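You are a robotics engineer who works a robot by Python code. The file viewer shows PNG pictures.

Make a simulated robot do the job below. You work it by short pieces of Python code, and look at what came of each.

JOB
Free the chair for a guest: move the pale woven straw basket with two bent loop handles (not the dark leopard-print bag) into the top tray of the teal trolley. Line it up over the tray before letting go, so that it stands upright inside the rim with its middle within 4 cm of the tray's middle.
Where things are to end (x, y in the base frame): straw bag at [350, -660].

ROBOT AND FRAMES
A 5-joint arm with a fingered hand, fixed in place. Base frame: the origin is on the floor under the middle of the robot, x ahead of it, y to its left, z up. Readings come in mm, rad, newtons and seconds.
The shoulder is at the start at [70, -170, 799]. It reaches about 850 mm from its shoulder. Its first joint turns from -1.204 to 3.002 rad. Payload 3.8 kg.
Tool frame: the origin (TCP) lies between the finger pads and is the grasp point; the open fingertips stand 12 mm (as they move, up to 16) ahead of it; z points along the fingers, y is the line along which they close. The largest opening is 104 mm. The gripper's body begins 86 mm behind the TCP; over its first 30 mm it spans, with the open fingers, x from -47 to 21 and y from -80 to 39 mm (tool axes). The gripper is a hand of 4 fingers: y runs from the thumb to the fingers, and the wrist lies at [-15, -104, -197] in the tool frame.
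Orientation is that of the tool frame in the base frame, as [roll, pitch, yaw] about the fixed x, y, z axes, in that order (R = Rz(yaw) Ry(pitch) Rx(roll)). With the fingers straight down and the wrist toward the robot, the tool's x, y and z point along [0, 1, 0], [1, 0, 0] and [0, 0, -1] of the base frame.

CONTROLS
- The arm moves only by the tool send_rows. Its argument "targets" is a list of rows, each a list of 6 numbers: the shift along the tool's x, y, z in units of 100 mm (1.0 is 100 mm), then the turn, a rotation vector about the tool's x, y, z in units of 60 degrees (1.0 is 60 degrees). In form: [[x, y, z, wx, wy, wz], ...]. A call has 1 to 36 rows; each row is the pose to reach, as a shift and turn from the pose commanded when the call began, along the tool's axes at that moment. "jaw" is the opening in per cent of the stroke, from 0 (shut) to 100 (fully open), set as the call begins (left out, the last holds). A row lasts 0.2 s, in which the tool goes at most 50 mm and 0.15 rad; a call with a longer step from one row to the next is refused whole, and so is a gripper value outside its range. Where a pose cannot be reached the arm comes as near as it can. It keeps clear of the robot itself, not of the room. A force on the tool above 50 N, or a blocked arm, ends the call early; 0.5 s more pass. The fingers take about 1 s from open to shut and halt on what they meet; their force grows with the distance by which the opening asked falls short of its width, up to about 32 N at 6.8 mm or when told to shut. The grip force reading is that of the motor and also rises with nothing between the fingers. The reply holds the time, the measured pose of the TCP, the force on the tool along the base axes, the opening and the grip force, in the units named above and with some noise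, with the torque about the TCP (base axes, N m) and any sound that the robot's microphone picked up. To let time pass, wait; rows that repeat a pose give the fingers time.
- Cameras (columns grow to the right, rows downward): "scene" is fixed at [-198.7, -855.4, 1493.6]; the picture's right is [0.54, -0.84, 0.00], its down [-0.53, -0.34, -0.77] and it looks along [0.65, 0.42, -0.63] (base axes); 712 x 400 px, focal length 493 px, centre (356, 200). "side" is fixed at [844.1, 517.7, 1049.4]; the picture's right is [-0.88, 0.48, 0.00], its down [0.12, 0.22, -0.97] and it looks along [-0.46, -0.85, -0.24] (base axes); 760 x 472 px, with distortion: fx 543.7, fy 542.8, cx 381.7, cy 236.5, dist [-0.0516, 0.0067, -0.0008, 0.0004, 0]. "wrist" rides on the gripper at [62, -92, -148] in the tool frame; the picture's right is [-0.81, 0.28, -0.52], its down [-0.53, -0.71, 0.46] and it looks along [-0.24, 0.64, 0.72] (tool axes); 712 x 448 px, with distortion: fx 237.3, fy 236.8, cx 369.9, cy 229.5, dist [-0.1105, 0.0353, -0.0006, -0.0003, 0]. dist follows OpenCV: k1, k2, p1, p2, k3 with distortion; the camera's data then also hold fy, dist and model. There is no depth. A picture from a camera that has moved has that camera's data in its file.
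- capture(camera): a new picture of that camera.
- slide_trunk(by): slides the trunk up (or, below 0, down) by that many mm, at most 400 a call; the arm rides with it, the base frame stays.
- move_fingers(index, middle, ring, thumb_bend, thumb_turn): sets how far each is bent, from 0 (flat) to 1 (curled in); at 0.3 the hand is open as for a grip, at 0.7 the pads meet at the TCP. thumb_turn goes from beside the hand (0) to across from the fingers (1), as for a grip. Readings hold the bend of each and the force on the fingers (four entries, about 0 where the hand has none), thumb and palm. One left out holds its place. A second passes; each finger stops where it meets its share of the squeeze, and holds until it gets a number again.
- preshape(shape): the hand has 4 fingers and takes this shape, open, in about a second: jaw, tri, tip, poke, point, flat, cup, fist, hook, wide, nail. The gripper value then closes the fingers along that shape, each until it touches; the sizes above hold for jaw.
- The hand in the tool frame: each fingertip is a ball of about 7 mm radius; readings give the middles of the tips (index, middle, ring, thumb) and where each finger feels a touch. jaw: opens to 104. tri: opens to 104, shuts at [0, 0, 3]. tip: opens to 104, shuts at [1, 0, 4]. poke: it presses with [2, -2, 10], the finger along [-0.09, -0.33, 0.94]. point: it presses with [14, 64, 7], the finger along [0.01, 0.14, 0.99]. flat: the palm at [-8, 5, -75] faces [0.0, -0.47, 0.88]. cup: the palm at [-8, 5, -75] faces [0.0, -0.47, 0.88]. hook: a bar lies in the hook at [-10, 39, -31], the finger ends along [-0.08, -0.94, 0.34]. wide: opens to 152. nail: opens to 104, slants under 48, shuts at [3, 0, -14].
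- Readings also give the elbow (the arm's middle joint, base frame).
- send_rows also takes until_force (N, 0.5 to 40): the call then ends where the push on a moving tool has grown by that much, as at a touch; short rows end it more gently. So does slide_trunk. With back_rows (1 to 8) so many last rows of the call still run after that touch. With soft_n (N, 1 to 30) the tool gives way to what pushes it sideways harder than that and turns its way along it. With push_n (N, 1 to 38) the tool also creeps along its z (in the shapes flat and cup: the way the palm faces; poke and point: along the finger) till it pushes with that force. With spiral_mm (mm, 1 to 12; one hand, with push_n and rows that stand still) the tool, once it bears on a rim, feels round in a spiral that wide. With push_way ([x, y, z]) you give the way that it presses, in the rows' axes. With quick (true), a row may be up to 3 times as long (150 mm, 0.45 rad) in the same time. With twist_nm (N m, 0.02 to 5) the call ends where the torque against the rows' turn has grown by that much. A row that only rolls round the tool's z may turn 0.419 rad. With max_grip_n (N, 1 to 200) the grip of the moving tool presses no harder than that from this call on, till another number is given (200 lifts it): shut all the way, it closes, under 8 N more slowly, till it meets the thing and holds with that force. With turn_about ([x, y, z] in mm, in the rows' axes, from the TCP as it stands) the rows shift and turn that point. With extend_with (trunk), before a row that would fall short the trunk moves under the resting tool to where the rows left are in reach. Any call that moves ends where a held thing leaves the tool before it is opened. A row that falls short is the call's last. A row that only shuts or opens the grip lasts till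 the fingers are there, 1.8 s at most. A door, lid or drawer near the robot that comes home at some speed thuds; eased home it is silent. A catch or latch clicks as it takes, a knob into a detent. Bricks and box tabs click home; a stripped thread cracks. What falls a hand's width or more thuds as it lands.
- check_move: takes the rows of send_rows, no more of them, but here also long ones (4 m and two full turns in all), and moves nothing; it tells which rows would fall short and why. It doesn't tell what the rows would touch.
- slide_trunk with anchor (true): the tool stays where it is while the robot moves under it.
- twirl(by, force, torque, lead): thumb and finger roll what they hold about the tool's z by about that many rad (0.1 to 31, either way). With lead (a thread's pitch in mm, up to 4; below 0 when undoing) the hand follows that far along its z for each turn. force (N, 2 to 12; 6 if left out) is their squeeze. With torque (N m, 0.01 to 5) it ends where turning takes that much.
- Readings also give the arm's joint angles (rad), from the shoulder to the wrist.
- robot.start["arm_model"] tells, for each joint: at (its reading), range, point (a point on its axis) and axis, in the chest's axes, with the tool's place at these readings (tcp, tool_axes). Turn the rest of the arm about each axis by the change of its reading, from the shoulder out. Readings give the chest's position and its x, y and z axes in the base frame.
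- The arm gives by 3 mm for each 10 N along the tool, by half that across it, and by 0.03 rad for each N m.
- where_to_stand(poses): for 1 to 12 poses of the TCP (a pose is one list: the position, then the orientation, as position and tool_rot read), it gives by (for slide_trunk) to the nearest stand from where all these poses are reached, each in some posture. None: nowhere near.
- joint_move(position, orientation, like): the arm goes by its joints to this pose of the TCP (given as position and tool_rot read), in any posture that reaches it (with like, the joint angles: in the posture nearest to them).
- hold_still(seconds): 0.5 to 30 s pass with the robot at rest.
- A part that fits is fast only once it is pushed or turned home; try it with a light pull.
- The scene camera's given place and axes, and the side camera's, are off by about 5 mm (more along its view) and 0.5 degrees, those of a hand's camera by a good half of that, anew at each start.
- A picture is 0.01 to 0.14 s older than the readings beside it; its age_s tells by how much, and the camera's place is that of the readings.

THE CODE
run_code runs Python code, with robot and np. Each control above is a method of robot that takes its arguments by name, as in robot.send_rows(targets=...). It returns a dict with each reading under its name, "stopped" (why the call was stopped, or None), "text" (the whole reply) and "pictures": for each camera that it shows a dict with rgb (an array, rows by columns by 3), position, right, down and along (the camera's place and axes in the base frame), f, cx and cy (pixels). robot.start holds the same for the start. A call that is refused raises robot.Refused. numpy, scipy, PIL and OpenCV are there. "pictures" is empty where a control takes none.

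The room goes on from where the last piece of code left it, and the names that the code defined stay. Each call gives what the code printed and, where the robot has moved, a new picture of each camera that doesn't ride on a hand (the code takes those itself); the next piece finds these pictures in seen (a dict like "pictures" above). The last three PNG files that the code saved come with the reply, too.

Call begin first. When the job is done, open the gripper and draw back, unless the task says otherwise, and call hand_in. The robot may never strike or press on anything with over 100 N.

Request:
begin()

```text
The code runs in /workdir/runs/start0.
time_s: 0.0
position: [573.6, -172.9, 1080.4]
tool_rot: [-3.14, -0.003, 1.571]
wrist_force: [0.2, -0.1, -0.5]
wrist_torque: [-0.03, -0.01, 0.02]
width: 103.4
grip_force: 0.2
shape: jaw
bend: [0.3, 0.3, 0.3, 0.3, 0.97]
finger forces: [0.1, 0.0, 0.0, 0.0, 0.0, 0.1]
fingertips: [[5.8, 58.7, 3.8], [-11.0, 58.7, 4.2], [-28.1, 58.8, -0.6], [0.3, -58.6, 2.8]]
joint angles: [2.272, 0.03, 0.0, 0.384, 0.0, -2.011, -0.028]
elbow: [308.9, -176.2, 1039.9]
trunk travel left (down, up): [-251.0, 689.0]
chest position: [0.4, 0.7, 799.1]
chest axes: [[1.0, -0.0002, 0.0], [0.0002, 1.0, 0.0001], [0.0, -0.0001, 1.0]]
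at 0 s; pictures: scene, side
```

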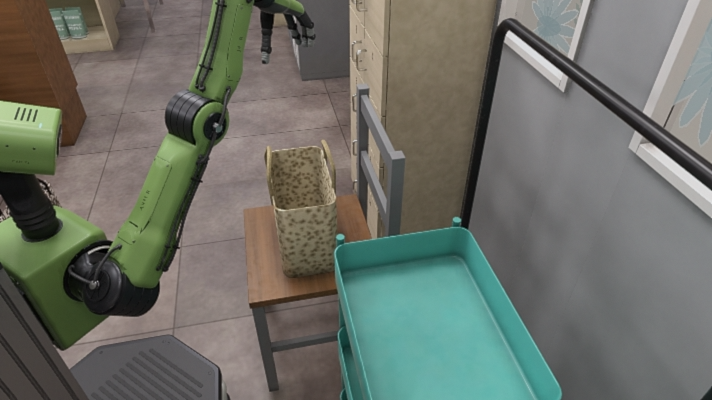

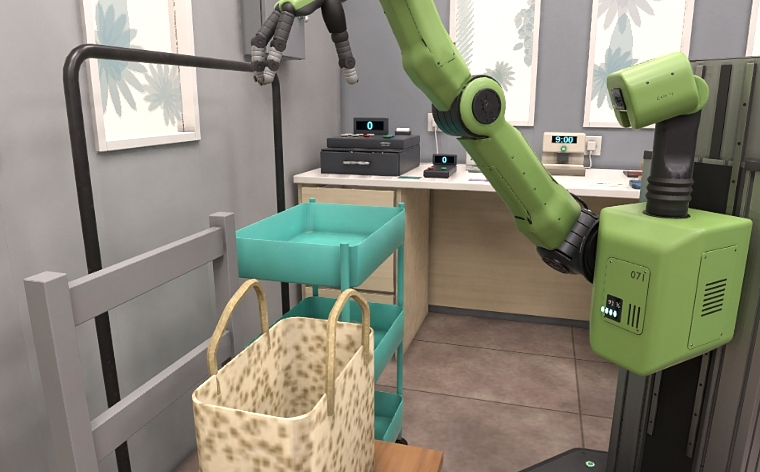

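```python
import json, cv2
from PIL import Image
print({k:v for k,v in robot.start.items() if k not in('pictures','text')})
P={}
for c in ['scene','side','wrist']:
    r=robot.capture(camera=c)
    p=r['pictures'][c]; P[c]=p
    print(c,{k:v for k,v in p.items() if k!='rgb'})
    im=Image.fromarray(p['rgb']); im=im.resize((im.width*2,im.height*2),Image.LANCZOS); im.save(c+'0.png')
```

```text
{'stopped': None, 'time_s': 0.0, 'position': [573.6, -172.9, 1080.4], 'tool_rot': [-3.14, -0.003, 1.571], 'wrist_force': [0.2, -0.1, -0.5], 'wrist_torque': [-0.03, -0.01, 0.02], 'width': 103.4, 'grip_force': 0.2, 'shape': 'jaw', 'bend': [0.3, 0.3, 0.3, 0.3, 0.97], 'finger forces': [0.1, 0.0, 0.0, 0.0, 0.0, 0.1], 'fingertips': [[5.8, 58.7, 3.8], [-11.0, 58.7, 4.2], [-28.1, 58.8, -0.6], [0.3, -58.6, 2.8]], 'joint angles': [2.272, 0.03, 0.0, 0.384, 0.0, -2.011, -0.028], 'elbow': [308.9, -176.2, 1039.9], 'trunk travel left (down, up)': [-251.0, 689.0], 'chest position': [0.4, 0.7, 799.1], 'chest axes': [[1.0, -0.0002, 0.0], [0.0002, 1.0, 0.0001], [0.0, -0.0001, 1.0]], 'arm_model': {'at': [2.27207, 0.02897, 0.0, 0.3838, 0.0, -2.0101, -0.02862], 'range': [[-1.15192, 2.96706], [-0.40143, 2.56563], [0.0, 0.0], [0.03491, 2.51327], [0.0, 0.0], [-2.00713, 2.00713], [-3.00197, 3.00197]], 'point': [[70.0, -100.3, 0.1], [70.0, -169.5, 0.1], [147.8, -172.4, 65.8], [310.1, -179.3, 241.7], [378.7, -182.0, 308.1], [468.6, -187.1, 478.5], [501.7, -187.1, 434.5]], 'axis': [[0.0, -1.0, 0.0001], [0.6452, -0.0001, -0.764], [0.0, 0.0, 0.0], [-0.0221, -0.9996, -0.0185], [0.0, 0.0, 0.0], [-0.0221, -0.9996, -0.0185], [0.6018, 0.0015, -0.7986]], 'slides': [False, False, False, False, False, False, False], 'tcp': [573.1, -171.8, 281.3], 'tool_axes': [[-0.0007, 1.0, 0.0013], [1.0, 0.0007, 0.0], [0.0, 0.0013, -1.0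]]}}
scene {'position': array([-198.7, -855.4, 1493.6]), 'right': array([ 0.541, -0.841,  0.   ]), 'down': array([-0.5318, -0.3421, -0.7747]), 'along': array([ 0.6516,  0.4191, -0.6323]), 'f': 492.8, 'cx': 356.0, 'cy': 200.0, 'age_s': 0.097}
side {'position': array([ 844.1,  517.7, 1049.4]), 'right': array([-0.8796,  0.4758,  0.    ]), 'down': array([ 0.1166,  0.2155, -0.9695]), 'along': array([-0.4613, -0.8528, -0.245 ]), 'f': 543.7, 'cx': 381.7, 'cy': 236.5, 'fy': 542.8, 'dist': array([-0.0516,  0.0067, -0.0008,  0.0004,  0.    ]), 'model': 'radial', 'age_s': 0.11}
wrist {'position': array([ 481.9, -110.2, 1227.3]), 'right': array([ 0.275 , -0.8115,  0.5156]), 'down': array([-0.7137, -0.5317, -0.456 ]), 'along': array([ 0.6443, -0.2426, -0.7254]), 'f': 237.3, 'cx': 369.9, 'cy': 229.5, 'fy': 236.8, 'dist': array([-0.1105,  0.0353, -0.0006, -0.0003,  0.    ]), 'model': 'radial', 'age_s': 0.105}
at 0 s; pictures: scene0.png, side0.png, wrist0.png
```

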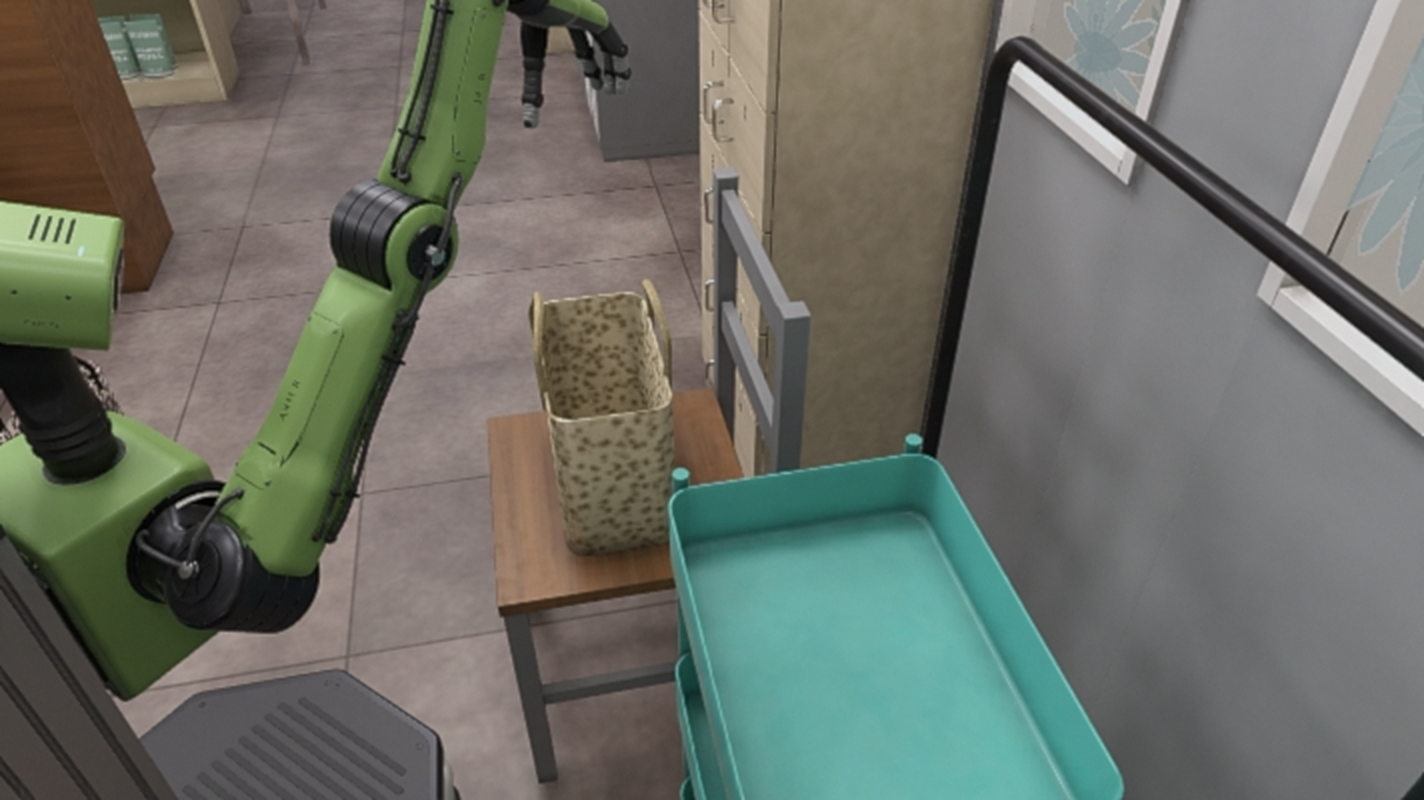

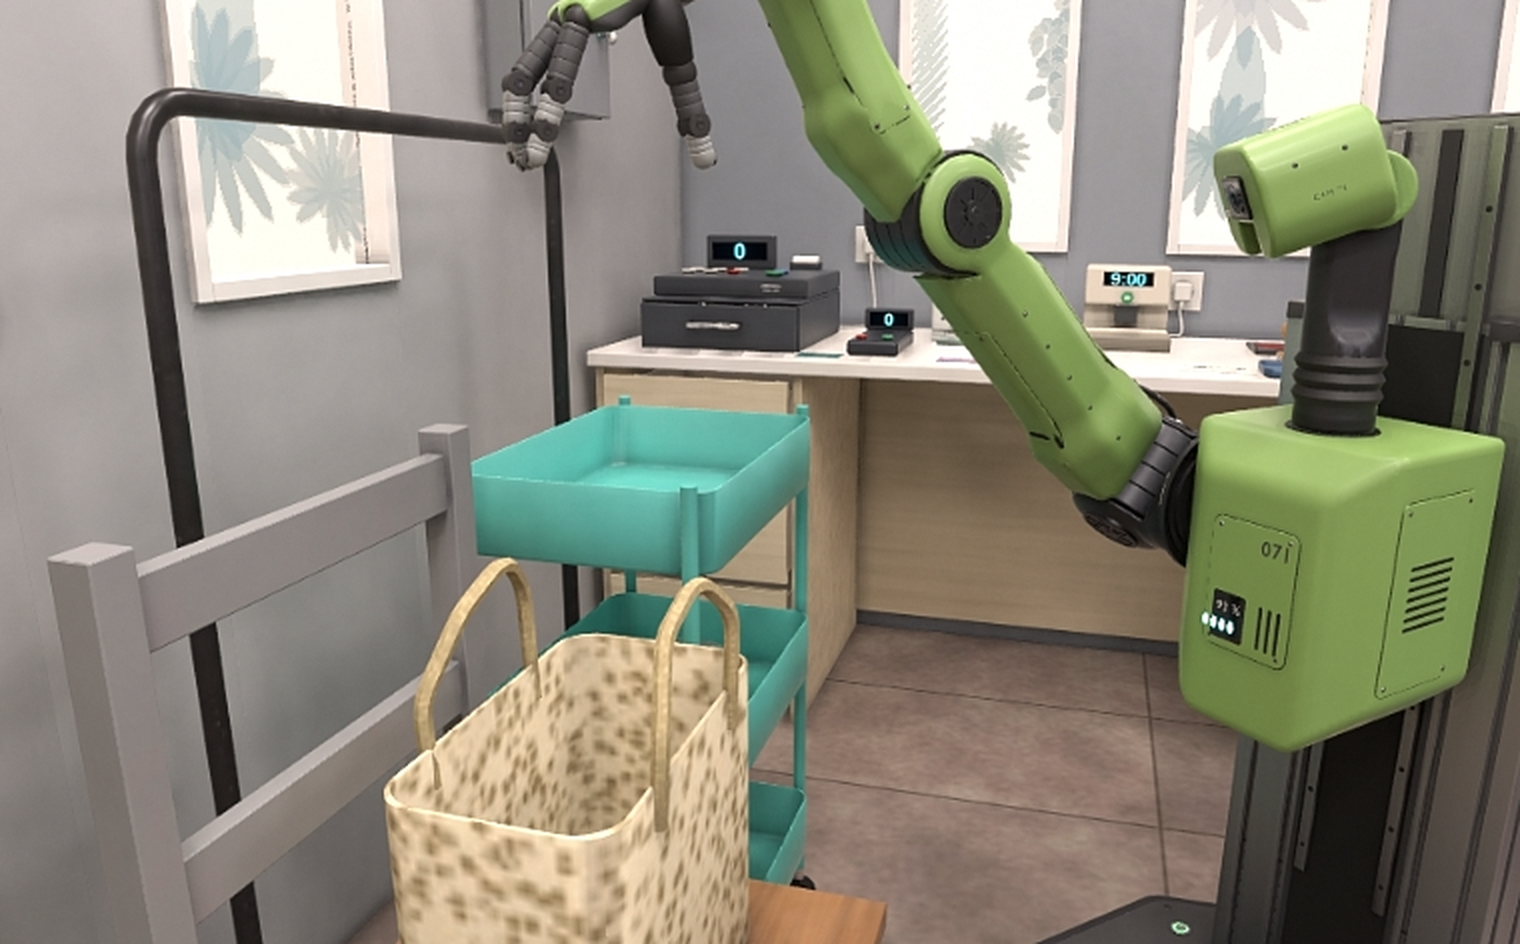

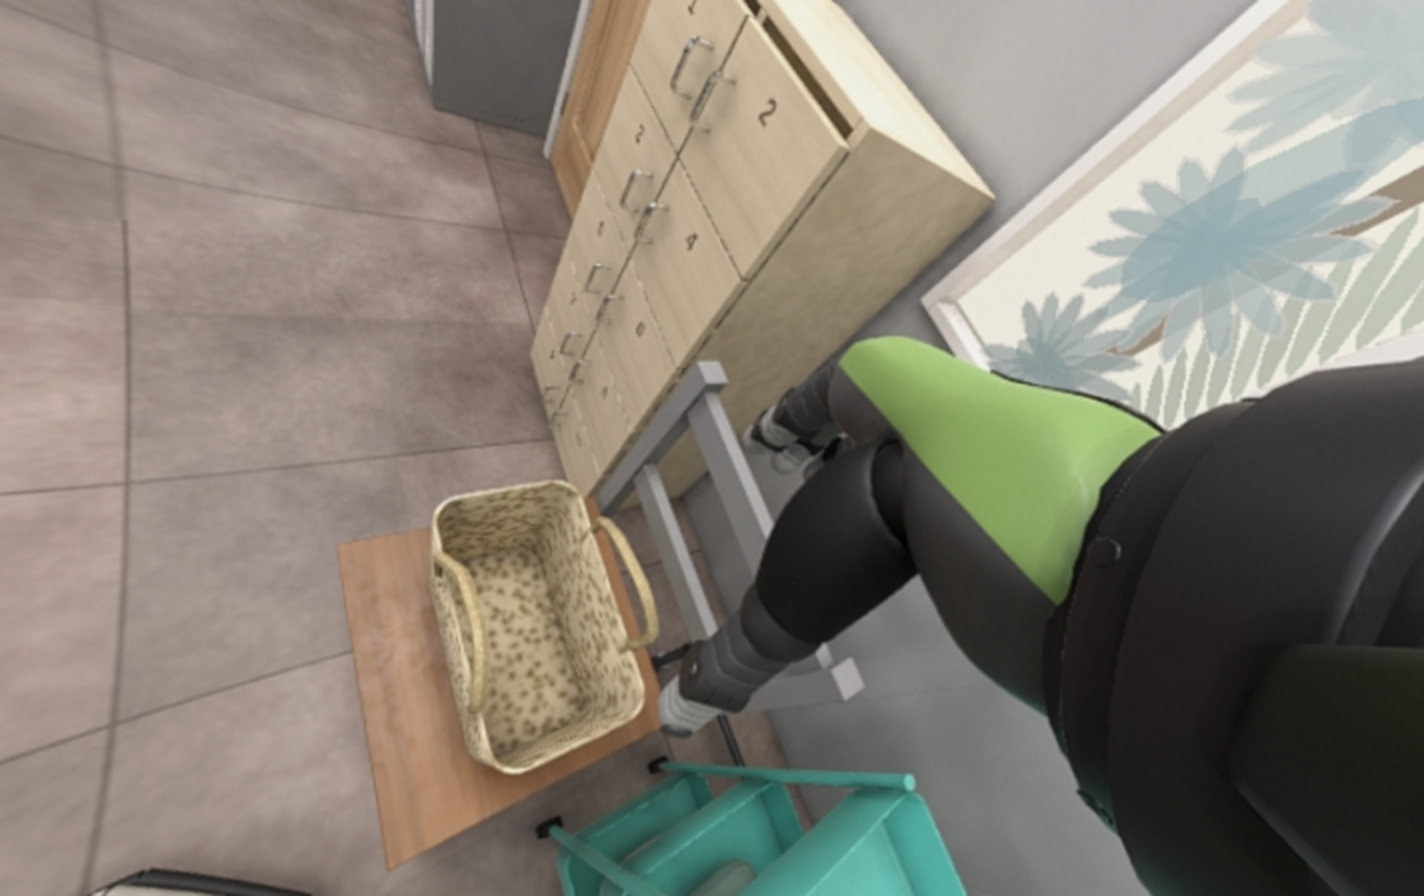

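```python
from scipy.spatial.transform import Rotation as Rot
def K(p): return np.array([[p['f'],0,p['cx']],[0,p.get('fy',p['f']),p['cy']],[0,0,1.]])
def D(p): return np.array(p.get('dist',np.zeros(5)),float)
def ray(p,uv):
    x=cv2.undistortPointsIter(np.array([[uv]],float),K(p),D(p),None,None,(3,100,1e-9))[0,0]
    d=x[0]*np.array(p['right'])+x[1]*np.array(p['down'])+np.array(p['along'])
    return np.array(p['position'],float),d/np.linalg.norm(d)
def proj(p,X):
    X=np.atleast_2d(X)-p['position']
    C=np.stack([X@p['right'],X@p['down'],X@p['along']],1)
    return cv2.projectPoints(C,np.zeros(3),np.zeros(3),K(p),D(p))[0][:,0]
def tri(obs):
    A=np.zeros((3,3));b=np.zeros(3);rs=[]
    for p,uv in obs:
        o,d=ray(p,uv);M=np.eye(3)-np.outer(d,d);A+=M;b+=M@o;rs.append((o,M))
    X=np.linalg.solve(A,b)
    return X.round(1),[round(float(np.linalg.norm(M@(X-o))),1) for o,M in rs]
def onz(p,uv,z):
    o,d=ray(p,uv);return (o+d*(z-o[2])/d[2]).round(1)
def crop(p,x0,y0,x1,y1,s,name,pts=None,step=20):
    im=cv2.resize(np.ascontiguousarray(p['rgb'][y0:y1,x0:x1]),None,fx=s,fy=s,interpolation=cv2.INTER_CUBIC)
    for x in range((x0//step+1)*step,x1,step):
        X=int((x-x0+.5)*s);cv2.line(im,(X,0),(X,10),(255,0,0),1);cv2.putText(im,str(x),(X-12,22),0,0.4,(255,0,0),1)
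    for y in range((y0//step+1)*step,y1,step):
        Y=int((y-y0+.5)*s);cv2.line(im,(0,Y),(10,Y),(255,0,0),1);cv2.putText(im,str(y),(12,Y+4),0,0.4,(255,0,0),1)
    if pts is not None:
        for u,v in proj(p,pts):
            if abs(u)<5000 and abs(v)<5000: cv2.circle(im,(int((u-x0+.5)*s),int((v-y0+.5)*s)),2,(255,0,255),-1)
    Image.fromarray(im).save(name)
crop(P['scene'],230,120,390,320,5,'a.png')
crop(P['side'],180,260,400,472,5,'b.png')
crop(P['wrist'],190,220,350,400,6,'c.png')
```

```text
at 0 s; pictures: a.png, b.png, c.png
```

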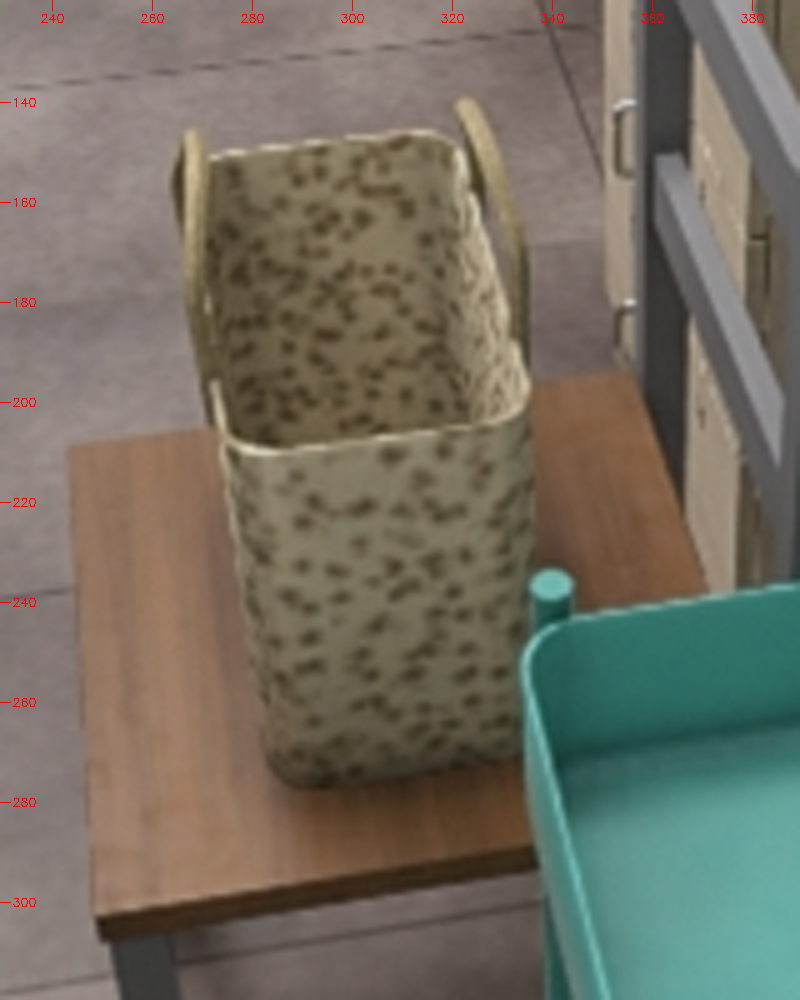

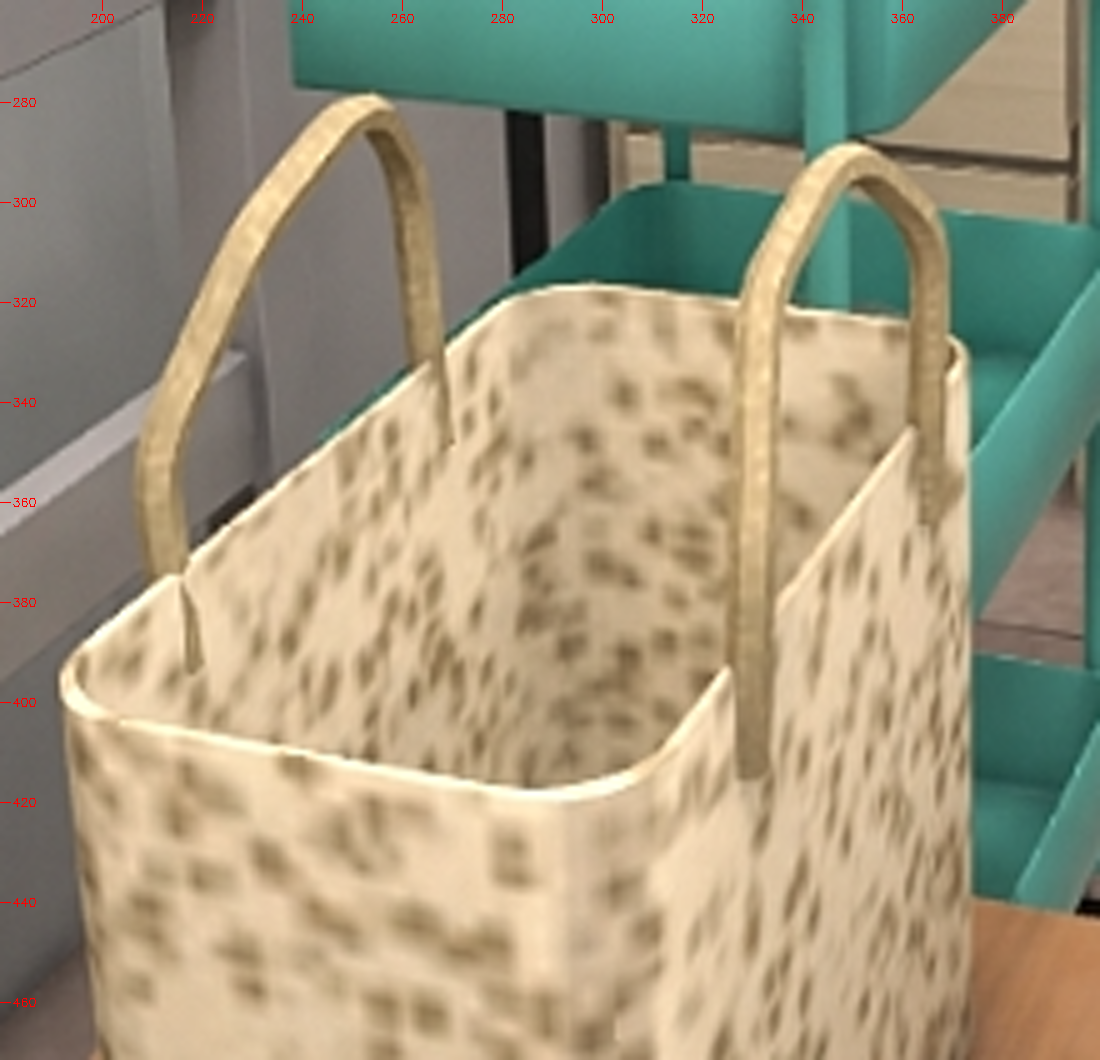

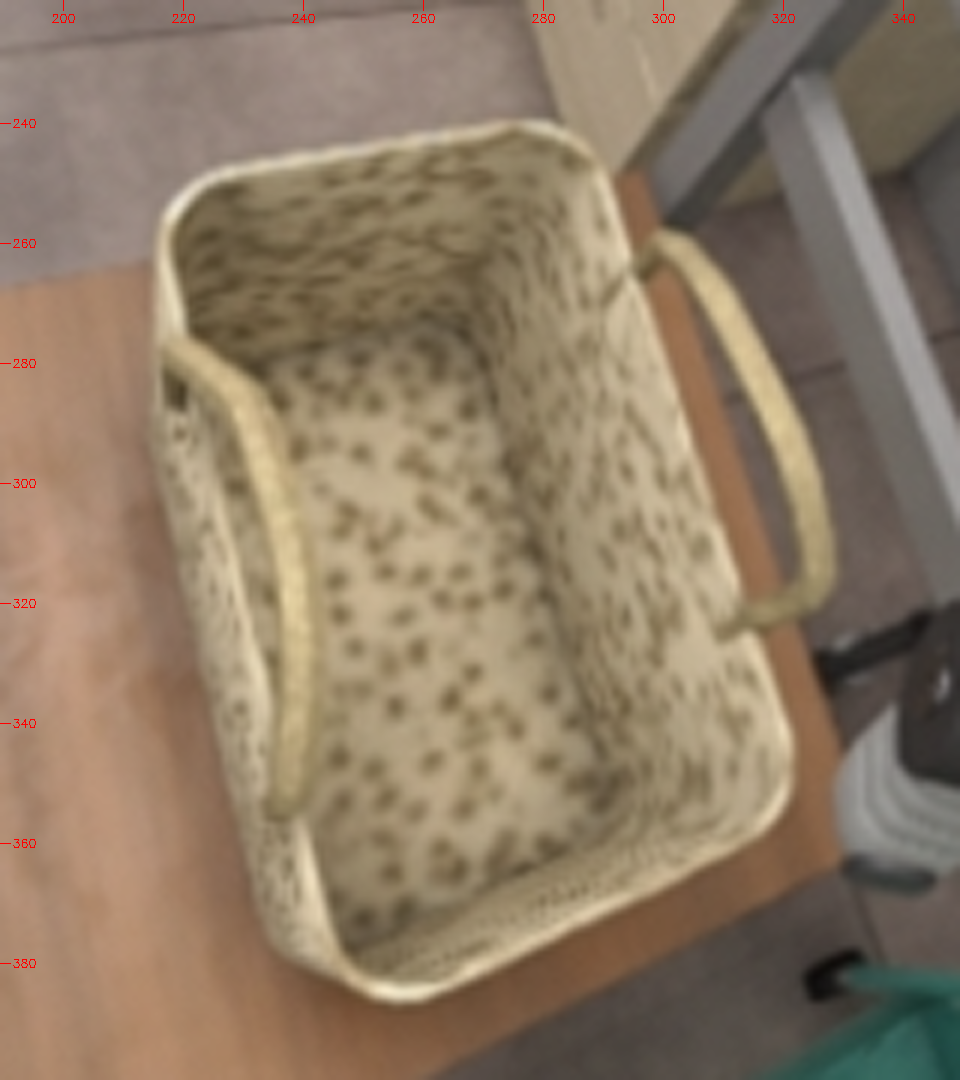

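```python
sc,sd,wr=P['scene'],P['side'],P['wrist']
print('A near',tri([(sc,(271,197)),(sd,(365.5,343)),(wr,(237,355))]))
print('A far',tri([(sc,(266,160)),(sd,(330,388)),(wr,(219,280))]))
print('B near',tri([(sc,(333,190)),(sd,(265,332)),(wr,(315,322))]))
print('B far',tri([(sc,(325,158)),(sd,(213,373)),(wr,(296,263))]))
print('A top',tri([(sc,(268,152)),(sd,(348,293)),(wr,(239,315))]))
print('B top',tri([(sc,(327,148)),(sd,(248,285)),(wr,(321,295))]))
print('chair post near',tri([(sc,(397,155)),(sd,(221.5,214)),(wr,(424,339))]))
print('chair post far',tri([(sc,(363,87)),(sd,(46,277)),(wr,(355,187))]))
print('seat corner near-front',tri([(sc,(249,303)),(sd,(443,451)),(wr,(195,434))]))
print('seat corner far-front',tri([(sc,(243,209)),(wr,(169,272))]))
print('trolley post 1',tri([(sc,(340,236)),(sd,(344.5,244))]))
print('trolley post 2',tri([(sc,(456.5,219)),(wr,(454,390))]))
print('rail corner',tri([(sc,(507,24)),(sd,(78,52))]))
crop(sc,320,200,580,400,5,'a.png')
crop(sd,220,180,420,300,6,'b.png')
```

```text
A near (array([ 514.3, -137.2,  700.3]), [2.5, 3.3, 2.6])
A far (array([617.3, -31.4, 711.2]), [2.0, 1.2, 2.6])
B near (array([ 632.2, -249.5,  695.9]), [4.8, 4.9, 3.7])
B far (array([ 733.5, -148.7,  700.3]), [3.5, 3.2, 3.8])
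A top (array([ 559.2, -102.3,  799. ]), [1.0, 0.9, 1.0])
B top (array([ 661.2, -212.7,  792.5]), [0.6, 3.7, 4.3])
chair post near (array([ 649.9, -422.4,  855.5]), [1.1, 2.3, 1.3])
chair post far (array([ 904.6, -166.9,  852.9]), [2.9, 4.2, 4.4])
seat corner near-front (array([ 356.8, -157.1,  450.2]), [1.6, 0.9, 1.7])
seat corner far-front (array([639.4, 127.6, 445.9]), [1.7, 1.7])
trolley post 1 (array([ 421.3, -416.3,  775.9]), [0.1, 0.1])
trolley post 2 (array([ 605.3, -600.9,  774.9]), [0.5, 0.5])
rail corner (array([ 843.7, -562. , 1128.8]), [3.1, 3.1])
at 0 s; pictures: a.png, b.png
```

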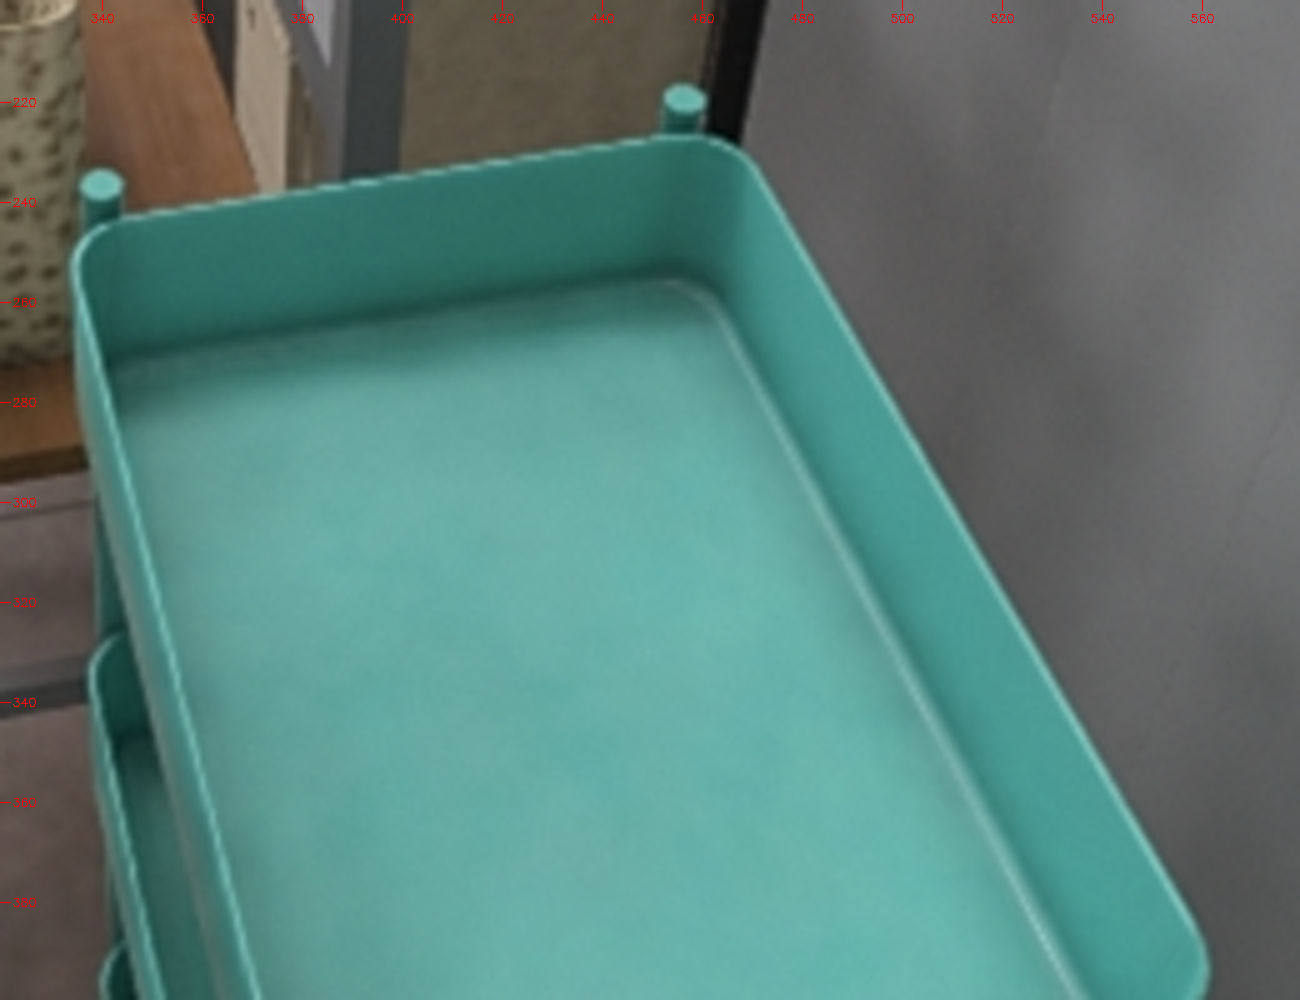

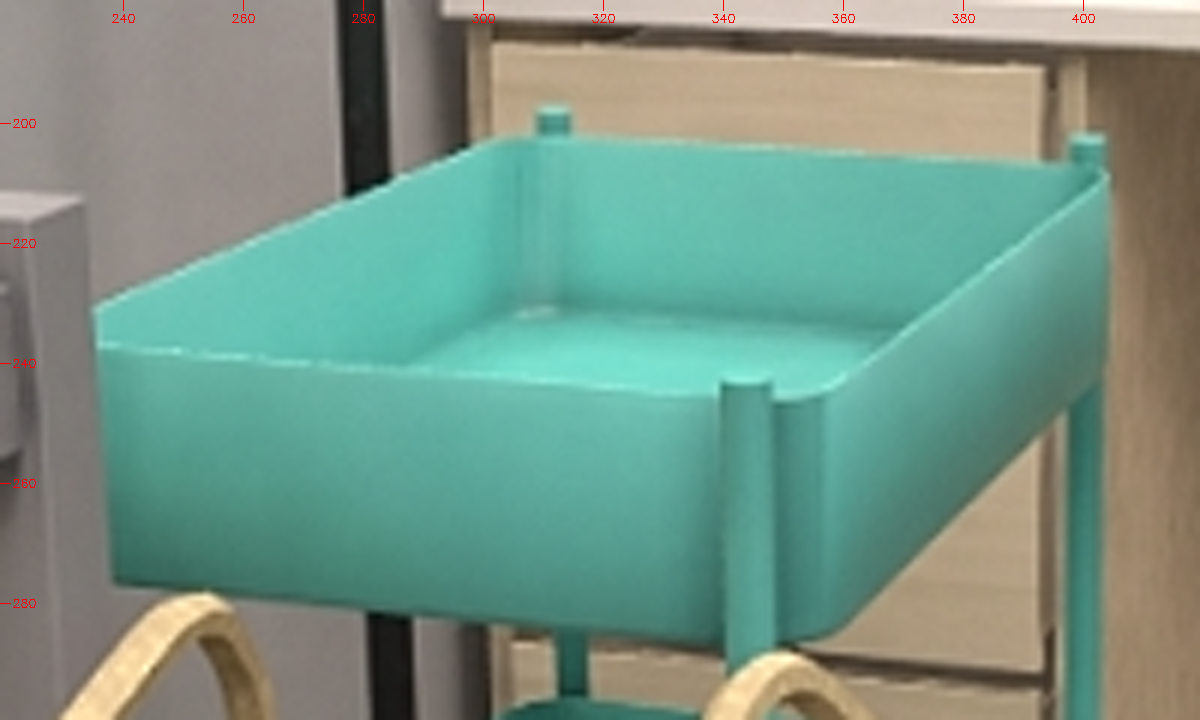

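```python
from scipy.optimize import least_squares
U=np.array([1,1,0])/2**.5; V=np.array([1,-1,0])/2**.5; Z=np.array([0,0,1.])
def rrect(c,yaw,L,W,r,z,n=200):
    pts=[]
    for k,(sx,sy) in enumerate([(1,1),(-1,1),(-1,-1),(1,-1)]):
        for a in np.linspace(k*np.pi/2,(k+1)*np.pi/2,10):
            pts.append([sx*(L/2-r)+r*np.cos(a),sy*(W/2-r)+r*np.sin(a)])
    pts.append(pts[0]);pts=np.array(pts)
    s=np.r_[0,np.cumsum(np.linalg.norm(np.diff(pts,axis=0),axis=1))]
    t=np.linspace(0,s[-1],n);q=np.stack([np.interp(t,s,pts[:,0]),np.interp(t,s,pts[:,1])],1)
    R=np.array([[np.cos(yaw),-np.sin(yaw)],[np.sin(yaw),np.cos(yaw)]])
    return np.c_[q@R.T+c,np.full(n,z)]
def dpoly(uv,pl):
    a=pl[:-1];b=pl[1:];d=b-a;out=[]
    for p in uv:
        t=np.clip(((p-a)*d).sum(1)/((d*d).sum(1)+1e-9),0,1);out.append(np.linalg.norm(a+t[:,None]*d-p,axis=1).min())
    return np.array(out)
def fit(obs,x0):
    f=lambda x:np.concatenate([dpoly(np.array(uv,float),proj(p,rrect(x[:2],x[2],x[3],x[4],x[5],x[6],400))) for p,uv in obs])
    s=least_squares(f,x0,x_scale=[1,1,.01,1,1,1,1]);return s.x.round(2),np.abs(s.fun).mean()
def cc(pts,x0,y0,s): return [(x0+x/s-.5,y0+y/s-.5) for x,y in pts]
ob=[(sc,cc([(250,152),(330,140),(420,131),(455,145),(490,260),(526,385),(510,418),(400,436),(280,453),(235,443),(215,385)],230,120,5)),
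    (sd,cc([(66,690),(100,715),(300,755),(540,795),(640,775),(720,680),(850,510),(962,355),(900,320),(600,287),(520,298),(300,468),(120,615)],180,260,5)),
    (wr,cc([(165,240),(220,175),(370,148),(520,125),(595,165),(680,420),(790,740),(765,825),(600,905),(400,995),(345,965),(255,640),(205,460)],190,220,6))]
bx,e=fit(ob,[624,-142,.785,270,160,25,700]);print('basket rim',bx,e)
ot=[(sc,cc([(76,265),(120,218),(380,178),(680,135),(745,158),(900,420),(1050,680),(1207,965),(255,990),(160,610)],320,200,5)),
    (sd,cc([(100,310),(300,220),(510,139),(800,150),(1050,163),(1108,178),(980,272),(830,390),(700,396),(400,370),(110,346)],220,180,6))]
tx,e=fit(ot,[350,-660,.785,440,300,25,760]);print('tray rim',tx,e)
print('posts far',onz(sd,(311.7,197.3),775),onz(sd,(400.7,202.3),775))
AM=robot.start['arm_model']; J=[0,1,3,5,6]
q0=np.array(AM['at'])[J]; rng=np.array(AM['range'])[J]; pt=np.array(AM['point'])[J]; ax=np.array(AM['axis'])[J]
R0=np.array(AM['tool_axes']).T; t0=np.array(AM['tcp'])
def fk(q,h,full=False):
    R=np.eye(3);t=np.zeros(3);js=[]
    for i in range(5):
        js.append(R@pt[i]+t+[0,0,h])
        Ri=Rot.from_rotvec(ax[i]/np.linalg.norm(ax[i])*(q[i]-q0[i])).as_matrix()
        t=t+R@(pt[i]-Ri@pt[i]);R=R@Ri
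    p=R@t0+t+[0,0,h]
    return (p,R@R0,js) if full else (p,R@R0)
print(fk(q0,799.1))
def ik(p,R,x0=None,tries=8):
    lo=np.r_[rng[:,0],548];hi=np.r_[rng[:,1],1488]
    def f(x):
        a,B=fk(x[:5],x[5]);return np.r_[a-p,300*Rot.from_matrix(B@R.T).as_rotvec()]
    out=[];rs=np.random.RandomState(0)
    for k in range(tries):
        s0=x0 if (x0 is not None and k==0) else lo+(hi-lo)*rs.rand(6)
        s=least_squares(f,np.clip(s0,lo+1e-6,hi-1e-6),bounds=(lo,hi),x_scale=[1,1,1,1,1,300],max_nfev=60)
        if not any(np.abs((s.x-o[1])/[1,1,1,1,1,300]).max()<.02 for o in out): out.append((np.linalg.norm(s.fun),s.x))
    out.sort(key=lambda o:o[0]);return out
def Rg(yaz,tilt):
    y=np.array([np.cos(yaz),np.sin(yaz),0]);z=np.array([0,0,-1.]);x=np.cross(y,z)
    return np.stack([x,y,z],1)@Rot.from_rotvec([-tilt,0,0]).as_matrix()   # tilt>0: fingers lean toward +y
np.set_printoptions(suppress=True,precision=3,linewidth=160)
for nm,pk in [('A',np.array([559,-102,795.])),('B',np.array([661,-213,790.]))]:
  for tl in [-30,-15,0,15,30,45]:
    R=Rg(-np.pi/4,np.radians(tl))
    for w,p in [('pick',pk),('place',pk+[-274,-518,230])]:
        o=ik(p,R,tries=5);print(nm,tl,w,[(round(e,1),x.round(2).tolist()) for e,x in o if e<o[0][0]+1][:2])
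```

```text
basket rim [ 624.72 -141.37    0.79  276.44  156.34   24.61  702.89] 0.7932887240184993
tray rim [ 353.78 -665.87    0.78  419.24  296.56   28.57  768.35] 0.2932926159396126
posts far [ 285.1 -940.7  775. ] [  99.  -750.2  775. ]
(array([ 573.1, -171.8, 1080.4]), array([[-7.0e-04,  1.0e+00,  0.0e+00],
       [ 1.0e+00,  7.0e-04,  1.3e-03],
       [ 1.3e-03,  0.0e+00, -1.0e+00]]))
A -30 pick [(np.float64(33.4), [0.88, -0.03, 0.03, -0.83, 0.8, 1406.49])]
A -30 place [(np.float64(78.6), [1.63, 1.14, 0.42, -2.01, -0.36, 1110.1])]
A -15 pick [(np.float64(77.0), [2.31, -0.09, 0.03, -2.01, 0.81, 585.84])]
A -15 place [(np.float64(45.7), [-1.15, 1.61, 1.35, -0.03, 2.32, 1488.0])]
A 0 pick [(np.float64(123.1), [2.4, -0.11, 0.03, -2.0, 0.79, 548.0])]
A 0 place [(np.float64(14.4), [-1.08, 1.54, 1.5, -0.37, 2.22, 1488.0])]
A 15 pick [(np.float64(166.1), [0.57, 0.14, 2.18, -2.01, 0.6, 987.84])]
A 15 place [(np.float64(46.9), [-0.79, 1.29, 1.53, -0.57, 1.85, 1488.0])]
A 30 pick [(np.float64(194.0), [0.68, 0.21, 2.35, -2.01, 0.48, 894.18])]
A 30 place [(np.float64(37.3), [2.03, 0.97, 1.37, -2.01, -0.4, 753.89])]
A 45 pick [(np.float64(204.0), [-0.35, -0.4, 2.01, 0.05, -0.37, 1120.3])]
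A 45 place [(np.float64(0.0), [2.09, 0.92, 1.49, -1.98, -0.41, 702.84])]
B -30 pick [(np.float64(5.4), [1.01, 0.11, 0.76, -1.68, 0.69, 1136.5])]
B -30 place [(np.float64(26.3), [1.6, 1.07, 0.09, -1.51, -0.29, 1208.08])]
B -15 pick [(np.float64(47.0), [0.83, 0.14, 1.2, -1.72, 0.68, 1113.33])]
B -15 place [(np.float64(0.0), [1.7, 1.08, 0.43, -1.69, -0.31, 1080.73])]
B 0 pick [(np.float64(85.8), [0.76, 0.19, 1.53, -1.77, 0.63, 1045.51])]
B 0 place [(np.float64(0.0), [1.79, 1.06, 0.72, -1.78, -0.32, 966.15])]
B 15 pick [(np.float64(119.3), [0.77, 0.25, 1.78, -1.78, 0.56, 963.2])]
B 15 place [(np.float64(0.0), [1.89, 1.02, 0.87, -1.73, -0.34, 878.9]), (np.float64(0.0), [-0.86, 1.61, 1.22, -0.24, 2.16, 1388.93])]
B 30 pick [(np.float64(146.1), [0.82, 0.3, 1.95, -1.74, 0.46, 871.47])]
B 30 place [(np.float64(0.0), [1.99, 0.98, 0.95, -1.62, -0.37, 797.14])]
B 45 pick [(np.float64(165.2), [0.93, 0.34, 2.03, -1.64, 0.32, 769.17])]
B 45 place [(np.float64(0.0), [2.1, 0.92, 0.94, -1.44, -0.42, 714.47])]
at 0 s; pictures: none, as the robot has not moved
```

```python
import time
def Rgl(tilt,lean,flip=False,dy=0):
    # y in the v-Z plane (tilt>0: fingers point toward +y side), lean>0: fingers point toward +u
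    R=Rg(-np.pi/4+(np.pi if flip else 0),tilt)
    s=1 if (Rot.from_rotvec(R[:,1]*.1).as_matrix()@R[:,2])@U>0 else -1
    return Rot.from_rotvec([0,0,dy]).as_matrix()@Rot.from_rotvec(R[:,1]*lean*s).as_matrix()@R
t=time.time()
for nm,pk in [('A',np.array([559,-102,795.])),('B',np.array([661,-213,790.])),('mid',np.array([622,-144,760.]))]:
  for tl in ([-30,-20,-10,0,10] if nm!='mid' else [0]):
    for ln in [10,20,30,40,50]:
      R=Rgl(np.radians(tl),np.radians(ln))
      o=ik(pk,R,x0=np.array([1.2,.1,1,-1.7,.7,1100]),tries=2)
      if o[0][0]<8:
        o2=ik(pk+[-274,-518,230],R,x0=np.array([1.7,1.1,.5,-1.7,-.3,1100]),tries=2)
        print(nm,tl,ln,'pick',round(o[0][0],1),o[0][1].round(2),'place',round(o2[0][0],1),o2[0][1].round(2))
print(time.time()-t)
```

```text
A -30 10 pick 6.8 [   0.81   -0.04    0.03   -0.66    0.9  1434.88] place 71.0 [   1.78    1.17    0.32   -2.01   -0.29 1098.66]
A -20 30 pick 0.0 [   0.21   -0.05    1.63   -1.3     1.04 1263.81] place 71.7 [   2.17    1.2     0.29   -2.01   -0.15 1015.95]
A -10 40 pick 4.0 [   0.34   -0.04    0.52   -0.07    1.07 1469.34] place 67.1 [  2.44   1.12   0.37  -2.01  -0.03 899.83]
A -10 50 pick 0.9 [  0.64  -0.08   2.28  -2.01   1.18 911.87] place 53.3 [  2.61   1.07   0.32  -2.01   0.13 839.82]
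A 0 50 pick 5.8 [   0.1    -0.04    1.     -0.06    1.06 1399.77] place 36.0 [  2.68   0.98   0.41  -2.01   0.11 771.83]
B -20 10 pick 1.6 [   0.82    0.12    1.22   -1.72    0.79 1109.27] place 8.0 [   1.83    1.13    0.03   -1.46   -0.27 1157.71]
B -10 20 pick 0.3 [   0.77    0.14    1.55   -1.77    0.86 1034.67] place 0.0 [   2.06    1.14    0.14   -1.56   -0.25 1058.62]
B 0 30 pick 0.0 [   0.55    0.15    1.71   -1.47    0.94 1065.74] place 0.0 [  2.3    1.14   0.16  -1.57  -0.23 974.28]
B 10 40 pick 0.0 [   0.38    0.17    1.79   -1.13    1.   1077.39] place 0.0 [  2.56   1.15   0.05  -1.48  -0.25 919.23]
mid 0 50 pick 5.7 [   0.31    0.02    0.75   -0.03    1.11 1354.74] place 0.0 [  2.61   1.03   0.29  -1.87   0.07 790.2 ]
11.994333505630493
at 0 s; pictures: none, as the robot has not moved
```

```python
def uv(u,v,z): return u*U+v*V+z*Z
def touv(p): p=np.array(p);return np.array([p@U,p@V,p[2]]).round(1)
def ik1(p,R,x0):
    lo=np.r_[rng[:,0],0];hi=np.r_[rng[:,1],2500]
    def f(x):
        a,B=fk(x[:5],x[5]);return np.r_[a-p,300*Rot.from_matrix(B@R.T).as_rotvec()]
    s=least_squares(f,np.clip(x0,lo+1e-6,hi-1e-6),bounds=(lo,hi),x_scale=[1,1,1,1,1,300],max_nfev=100)
    return np.linalg.norm(s.fun),s.x
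print(touv([661,-213,790]),touv([353,-664,0]),touv([624.7,-141.4,0]))
for tl,ln in [(-10,20),(0,30),(-5,25)]:
    print(tl,ln);x=np.array([.7,.14,1.55,-1.77,.86,1400])
    for s in np.linspace(0,1,11):
        p=uv(325-(325+235)*s,618+(790-618)*max(0,(s-.5)*2),1180)
        e,x=ik1(p,Rgl(np.radians(tl),np.radians(ln)),x);print(round(s,1),round(e,1),x.round(2))
# handle B shape: side picture rays on the plane v=const
for px in cc([(165,560),(158,460),(190,370),(240,250),(300,170),(345,118),(375,108),(405,150),(420,240),(428,350)],180,260,5):
    o,d=ray(sd,px);print(touv(o+d*(619-o@V)/(d@V)))
```

```text
[316.8 618.  790. ] [-219.9  719.1    0. ] [341.7 541.7   0. ]
-10 20
0.0 3.4 [   0.78    0.13    1.52   -1.75    0.86 1426.58]
0.1 0.0 [   0.71    0.14    0.22   -0.38    0.87 1803.23]
0.2 13.1 [   0.71    0.18    0.03   -0.2     0.86 1833.2 ]
0.3 26.8 [   0.64    0.22    0.03   -0.12    0.87 1858.96]
0.4 40.4 [   0.51    0.26    0.15   -0.1     0.9  1881.13]
0.5 53.4 [   0.37    0.31    0.29   -0.1     0.95 1894.88]
0.6 75.2 [   0.32    0.38    0.33   -0.1     0.98 1883.42]
0.7 97.3 [   0.27    0.45    0.39   -0.09    1.02 1866.39]
0.8 119.5 [   0.18    0.54    0.48   -0.09    1.09 1841.79]
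0.9 0.0 [  -1.05    1.8     1.03    0.41    2.7  1539.73]
1.0 0.0 [  -1.05    1.82    0.67    0.76    2.71 1463.64]
0 30
0.0 1.3 [   0.79    0.14    1.75   -1.75    0.9  1341.05]
0.1 0.0 [   0.33    0.16    1.02   -0.55    0.98 1741.31]
0.2 9.5 [   0.44    0.19    0.44   -0.08    0.97 1833.48]
0.3 21.0 [   0.31    0.24    0.55   -0.07    1.01 1847.05]
0.4 31.5 [   0.18    0.3     0.69   -0.07    1.08 1850.66]
0.5 40.3 [   0.02    0.38    0.88   -0.1     1.17 1838.33]
0.6 57.1 [  -0.16    0.55    1.16   -0.19    1.36 1777.19]
0.7 0.0 [  -0.77    1.53    1.57   -0.15    2.44 1570.93]
0.8 0.0 [  -0.77    1.52    1.34    0.09    2.42 1566.27]
0.9 0.0 [  -0.77    1.55    1.09    0.34    2.45 1536.88]
1.0 0.0 [  -0.78    1.62    0.78    0.64    2.53 1468.88]
-5 25
0.0 2.7 [   0.78    0.13    1.65   -1.75    0.89 1384.47]
0.1 0.0 [   0.47    0.14    0.69   -0.49    0.93 1784.78]
0.2 11.6 [   0.59    0.18    0.19   -0.1     0.92 1840.88]
0.3 24.4 [   0.46    0.22    0.31   -0.1     0.95 1862.26]
0.4 36.7 [   0.33    0.27    0.43   -0.09    0.99 1875.17]
0.5 48.0 [   0.19    0.33    0.57   -0.08    1.05 1878.97]
0.6 68.3 [   0.12    0.42    0.64   -0.09    1.12 1860.27]
0.7 88.0 [  -0.      0.53    0.8    -0.1     1.24 1824.92]
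0.8 0.0 [  -0.91    1.68    1.33    0.1     2.59 1566.14]
0.9 0.0 [  -0.91    1.68    1.08    0.35    2.58 1536.58]
1.0 0.0 [  -0.92    1.72    0.75    0.68    2.63 1467.51]
[422.1 619.  711. ]
[421.1 619.  738.8]
[404.1 619.  756.3]
[377.1 619.  779.3]
[345.3 619.  790.7]
[320.1 619.  797.6]
[303.4 619.  795.1]
[287.9 619.  776.9]
[282.2 619.  746.3]
[281.5 619.  710.1]
at 0 s; pictures: none, as the robot has not moved
```

```python
def dev(R,Rp):
    M=R@Rp.T; tilt=np.degrees(np.arccos(np.clip(M[2,2],-1,1))); yaw=np.degrees(np.arctan2(M[1,0]-M[0,1],M[0,0]+M[1,1])); return round(tilt,1),round(yaw,1)
def path(qa,qb,h,Rp,n=21,w=30):
    out=[]
    for s in np.linspace(0,1,n):
        qi=qa+(qb-qa)*s
        f=lambda q:np.r_[w*(fk(q,h)[1]@Rp.T)[:2,2],q-qi]
        q=least_squares(f,np.clip(qi,rng[:,0]+.031,rng[:,1]-.031),bounds=(rng[:,0]+.03,rng[:,1]-.03)).x
        out.append(q)
    return out
for tl,ln in [(-10,22),(0,30)]:
    Rp=Rgl(np.radians(tl),np.radians(ln))
    e,xa=ik1(uv(330,618,790),Rp,np.array([.6,.14,1.65,-1.6,.9,1050]));print(e,xa)
    for dl in [0,-10]:
        e,xb=ik1(uv(-232,790,1020),Rgl(np.radians(tl),np.radians(ln),dy=np.radians(dl)),np.array([2.1,1.14,.3,-1.6,-.25,1000]));print(dl,e,xb)
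        if dl==0:
          for q in path(xa[:5],xb[:5],xa[5]+390,Rp,11):
            p,R=fk(q,xa[5]+390);print('  ',q.round(2),touv(p),dev(R,Rp))
```

```text
0.026100390857791943 [   0.783    0.119    1.532   -1.739    0.885 1030.288]
0 1.944897672761359e-13 [   2.09     1.129    0.145   -1.586   -0.216 1044.229]
   [ 0.78  0.12  1.53 -1.74  0.89] [ 330.  618. 1180.] (np.float64(0.0), np.float64(0.0))
   [ 0.92  0.12  1.39 -1.73  0.86] [ 346.4  641.9 1216.7] (np.float64(0.0), np.float64(0.3))
   [ 1.07  0.15  1.23 -1.73  0.86] [ 347.3  672.8 1261.4] (np.float64(0.0), np.float64(-1.5))
   [ 1.26  0.25  1.06 -1.75  0.87] [ 306.5  724.9 1326.4] (np.float64(0.0), np.float64(-7.7))
   [ 1.5   0.48  0.87 -1.79  0.79] [ 166.3  796.1 1418.5] (np.float64(0.0), np.float64(-18.0))
   [ 1.66  0.67  0.72 -1.78  0.63] [  38.2  822.3 1462.9] (np.float64(0.0), np.float64(-21.0))
   [ 1.78  0.8   0.6  -1.75  0.46] [ -51.6  826.5 1474.9] (np.float64(0.0), np.float64(-19.7))
   [ 1.88  0.9   0.48 -1.71  0.29] [-118.9  822.1 1470. ] (np.float64(0.0), np.float64(-16.5))
   [ 1.96  0.99  0.37 -1.67  0.12] [-169.6  813.5 1453.4] (np.float64(0.0), np.float64(-11.9))
   [ 2.03  1.06  0.26 -1.63 -0.05] [-206.6  802.5 1428. ] (np.float64(0.0), np.float64(-6.3))
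   [ 2.09  1.13  0.14 -1.59 -0.22] [-232.   790.  1396.1] (np.float64(0.0), np.float64(0.0))
-10 7.33319441925178e-12 [  2.01    1.091   0.379  -1.712  -0.019 995.282]
3.315489122738218 [  0.794   0.134   1.739  -1.736   0.904 951.929]
0 4.622513849495849e-13 [  2.296   1.109   0.191  -1.601  -0.2   958.318]
   [ 0.79  0.14  1.74 -1.74  0.9 ] [ 326.6  620.6 1179.9] (np.float64(0.0), np.float64(0.4))
   [ 0.95  0.15  1.58 -1.73  0.89] [ 337.5  653.1 1223.7] (np.float64(0.0), np.float64(-0.7))
   [ 1.12  0.21  1.41 -1.73  0.89] [ 325.8  694.  1277.3] (np.float64(0.0), np.float64(-4.1))
   [ 1.32  0.32  1.22 -1.75  0.87] [ 266.3  749.4 1347.5] (np.float64(0.0), np.float64(-10.9))
   [ 1.54  0.51  1.03 -1.77  0.79] [ 146.3  800.7 1422.3] (np.float64(0.0), np.float64(-18.6))
   [ 1.72  0.67  0.88 -1.76  0.64] [  27.9  821.7 1466.6] (np.float64(0.0), np.float64(-21.9))
   [ 1.86  0.8   0.74 -1.73  0.47] [ -64.5  824.5 1482.9] (np.float64(0.0), np.float64(-21.4))
   [ 1.99  0.9   0.6  -1.69  0.31] [-134.6  819.5 1480.4] (np.float64(0.0), np.float64(-18.7))
   [ 2.11  0.98  0.47 -1.66  0.14] [-185.1  811.1 1464.3] (np.float64(0.0), np.float64(-14.0))
   [ 2.21  1.05  0.33 -1.63 -0.03] [-217.3  801.1 1437.7] (np.float64(0.0), np.float64(-7.7))
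   [ 2.3   1.11  0.19 -1.6  -0.2 ] [-232.   790.  1403.6] (np.float64(0.0), np.float64(0.0))
-10 3.8240869611669186e-13 [  2.188   1.06    0.43   -1.694  -0.009 911.943]
at 0 s; pictures: none, as the robot has not moved
```

```python
def st(r,show=True):
    global cur
    cur=r
    if show:
        print('stop',r.get('stopped'),'| pos',r['position'],'uvz',touv(r['position']),'rot',r['tool_rot'],'F',r['wrist_force'],'T',r['wrist_torque'],'w',r['width'],'g',r['grip_force'],'\n   q',np.array(r['joint angles'])[J],'h',r['chest position'][2])
    return r
def pose(r=None):
    r=r or cur; return np.array(r['position'],float),Rot.from_euler('xyz',r['tool_rot']).as_matrix()
def qh(r=None):
    r=r or cur; return np.array(r['joint angles'])[J],r['chest position'][2]
def rows(poses,base=None):
    p0,Rb=base or pose()
    return [np.r_[Rb.T@(p-p0)/100,Rot.from_matrix(Rb.T@R).as_rotvec()/(np.pi/3)].round(5).tolist() for p,R in poses]
Rp=Rgl(np.radians(-10),np.radians(22))
qp=np.array([0.783,0.119,1.532,-1.739,0.885])
st(robot.slide_trunk(by=381))
q,h=qh(); print(fk(q,h)[0])
ps=[fk(q+(qp-q)*s,h) for s in (1-np.cos(np.linspace(0,np.pi,31)[1:]))/2]
print(np.array([touv(p) for p,R in ps])[::3])
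print(robot.check_move(targets=rows(ps))['text'])
```

```text
stop None | pos [574.2, -171.1, 1460.5] uvz [ 285.   527.  1460.5] rot [-3.14, -0.003, 1.571] F [-0.4, 0.3, 0.1] T [0.01, 0.06, 0.0] w 103.4 g 0.0 
   q [ 2.272  0.028  0.382 -2.011 -0.028] h 1177.8
[ 573.021 -171.217 1458.505]
[[ 284.9  527.2 1457.4]
 [ 296.3  540.1 1440.3]
 [ 318.   565.3 1401.5]
 [ 343.1  596.1 1341. ]
 [ 363.2  623.8 1262.1]
 [ 372.2  641.3 1174.1]
 [ 368.7  645.5 1089.2]
 [ 356.4  638.9 1018.6]
 [ 342.1  628.1  969.1]
 [ 332.2  619.7  942.7]]
every row is in reach
fingertips at the last pose, as now bent (base frame): [[715.0, -241.0, 928.0], [704.0, -251.0, 920.0], [692.0, -263.0, 918.0], [629.0, -163.0, 946.0]]
at 5 s; pictures: scene, side
```

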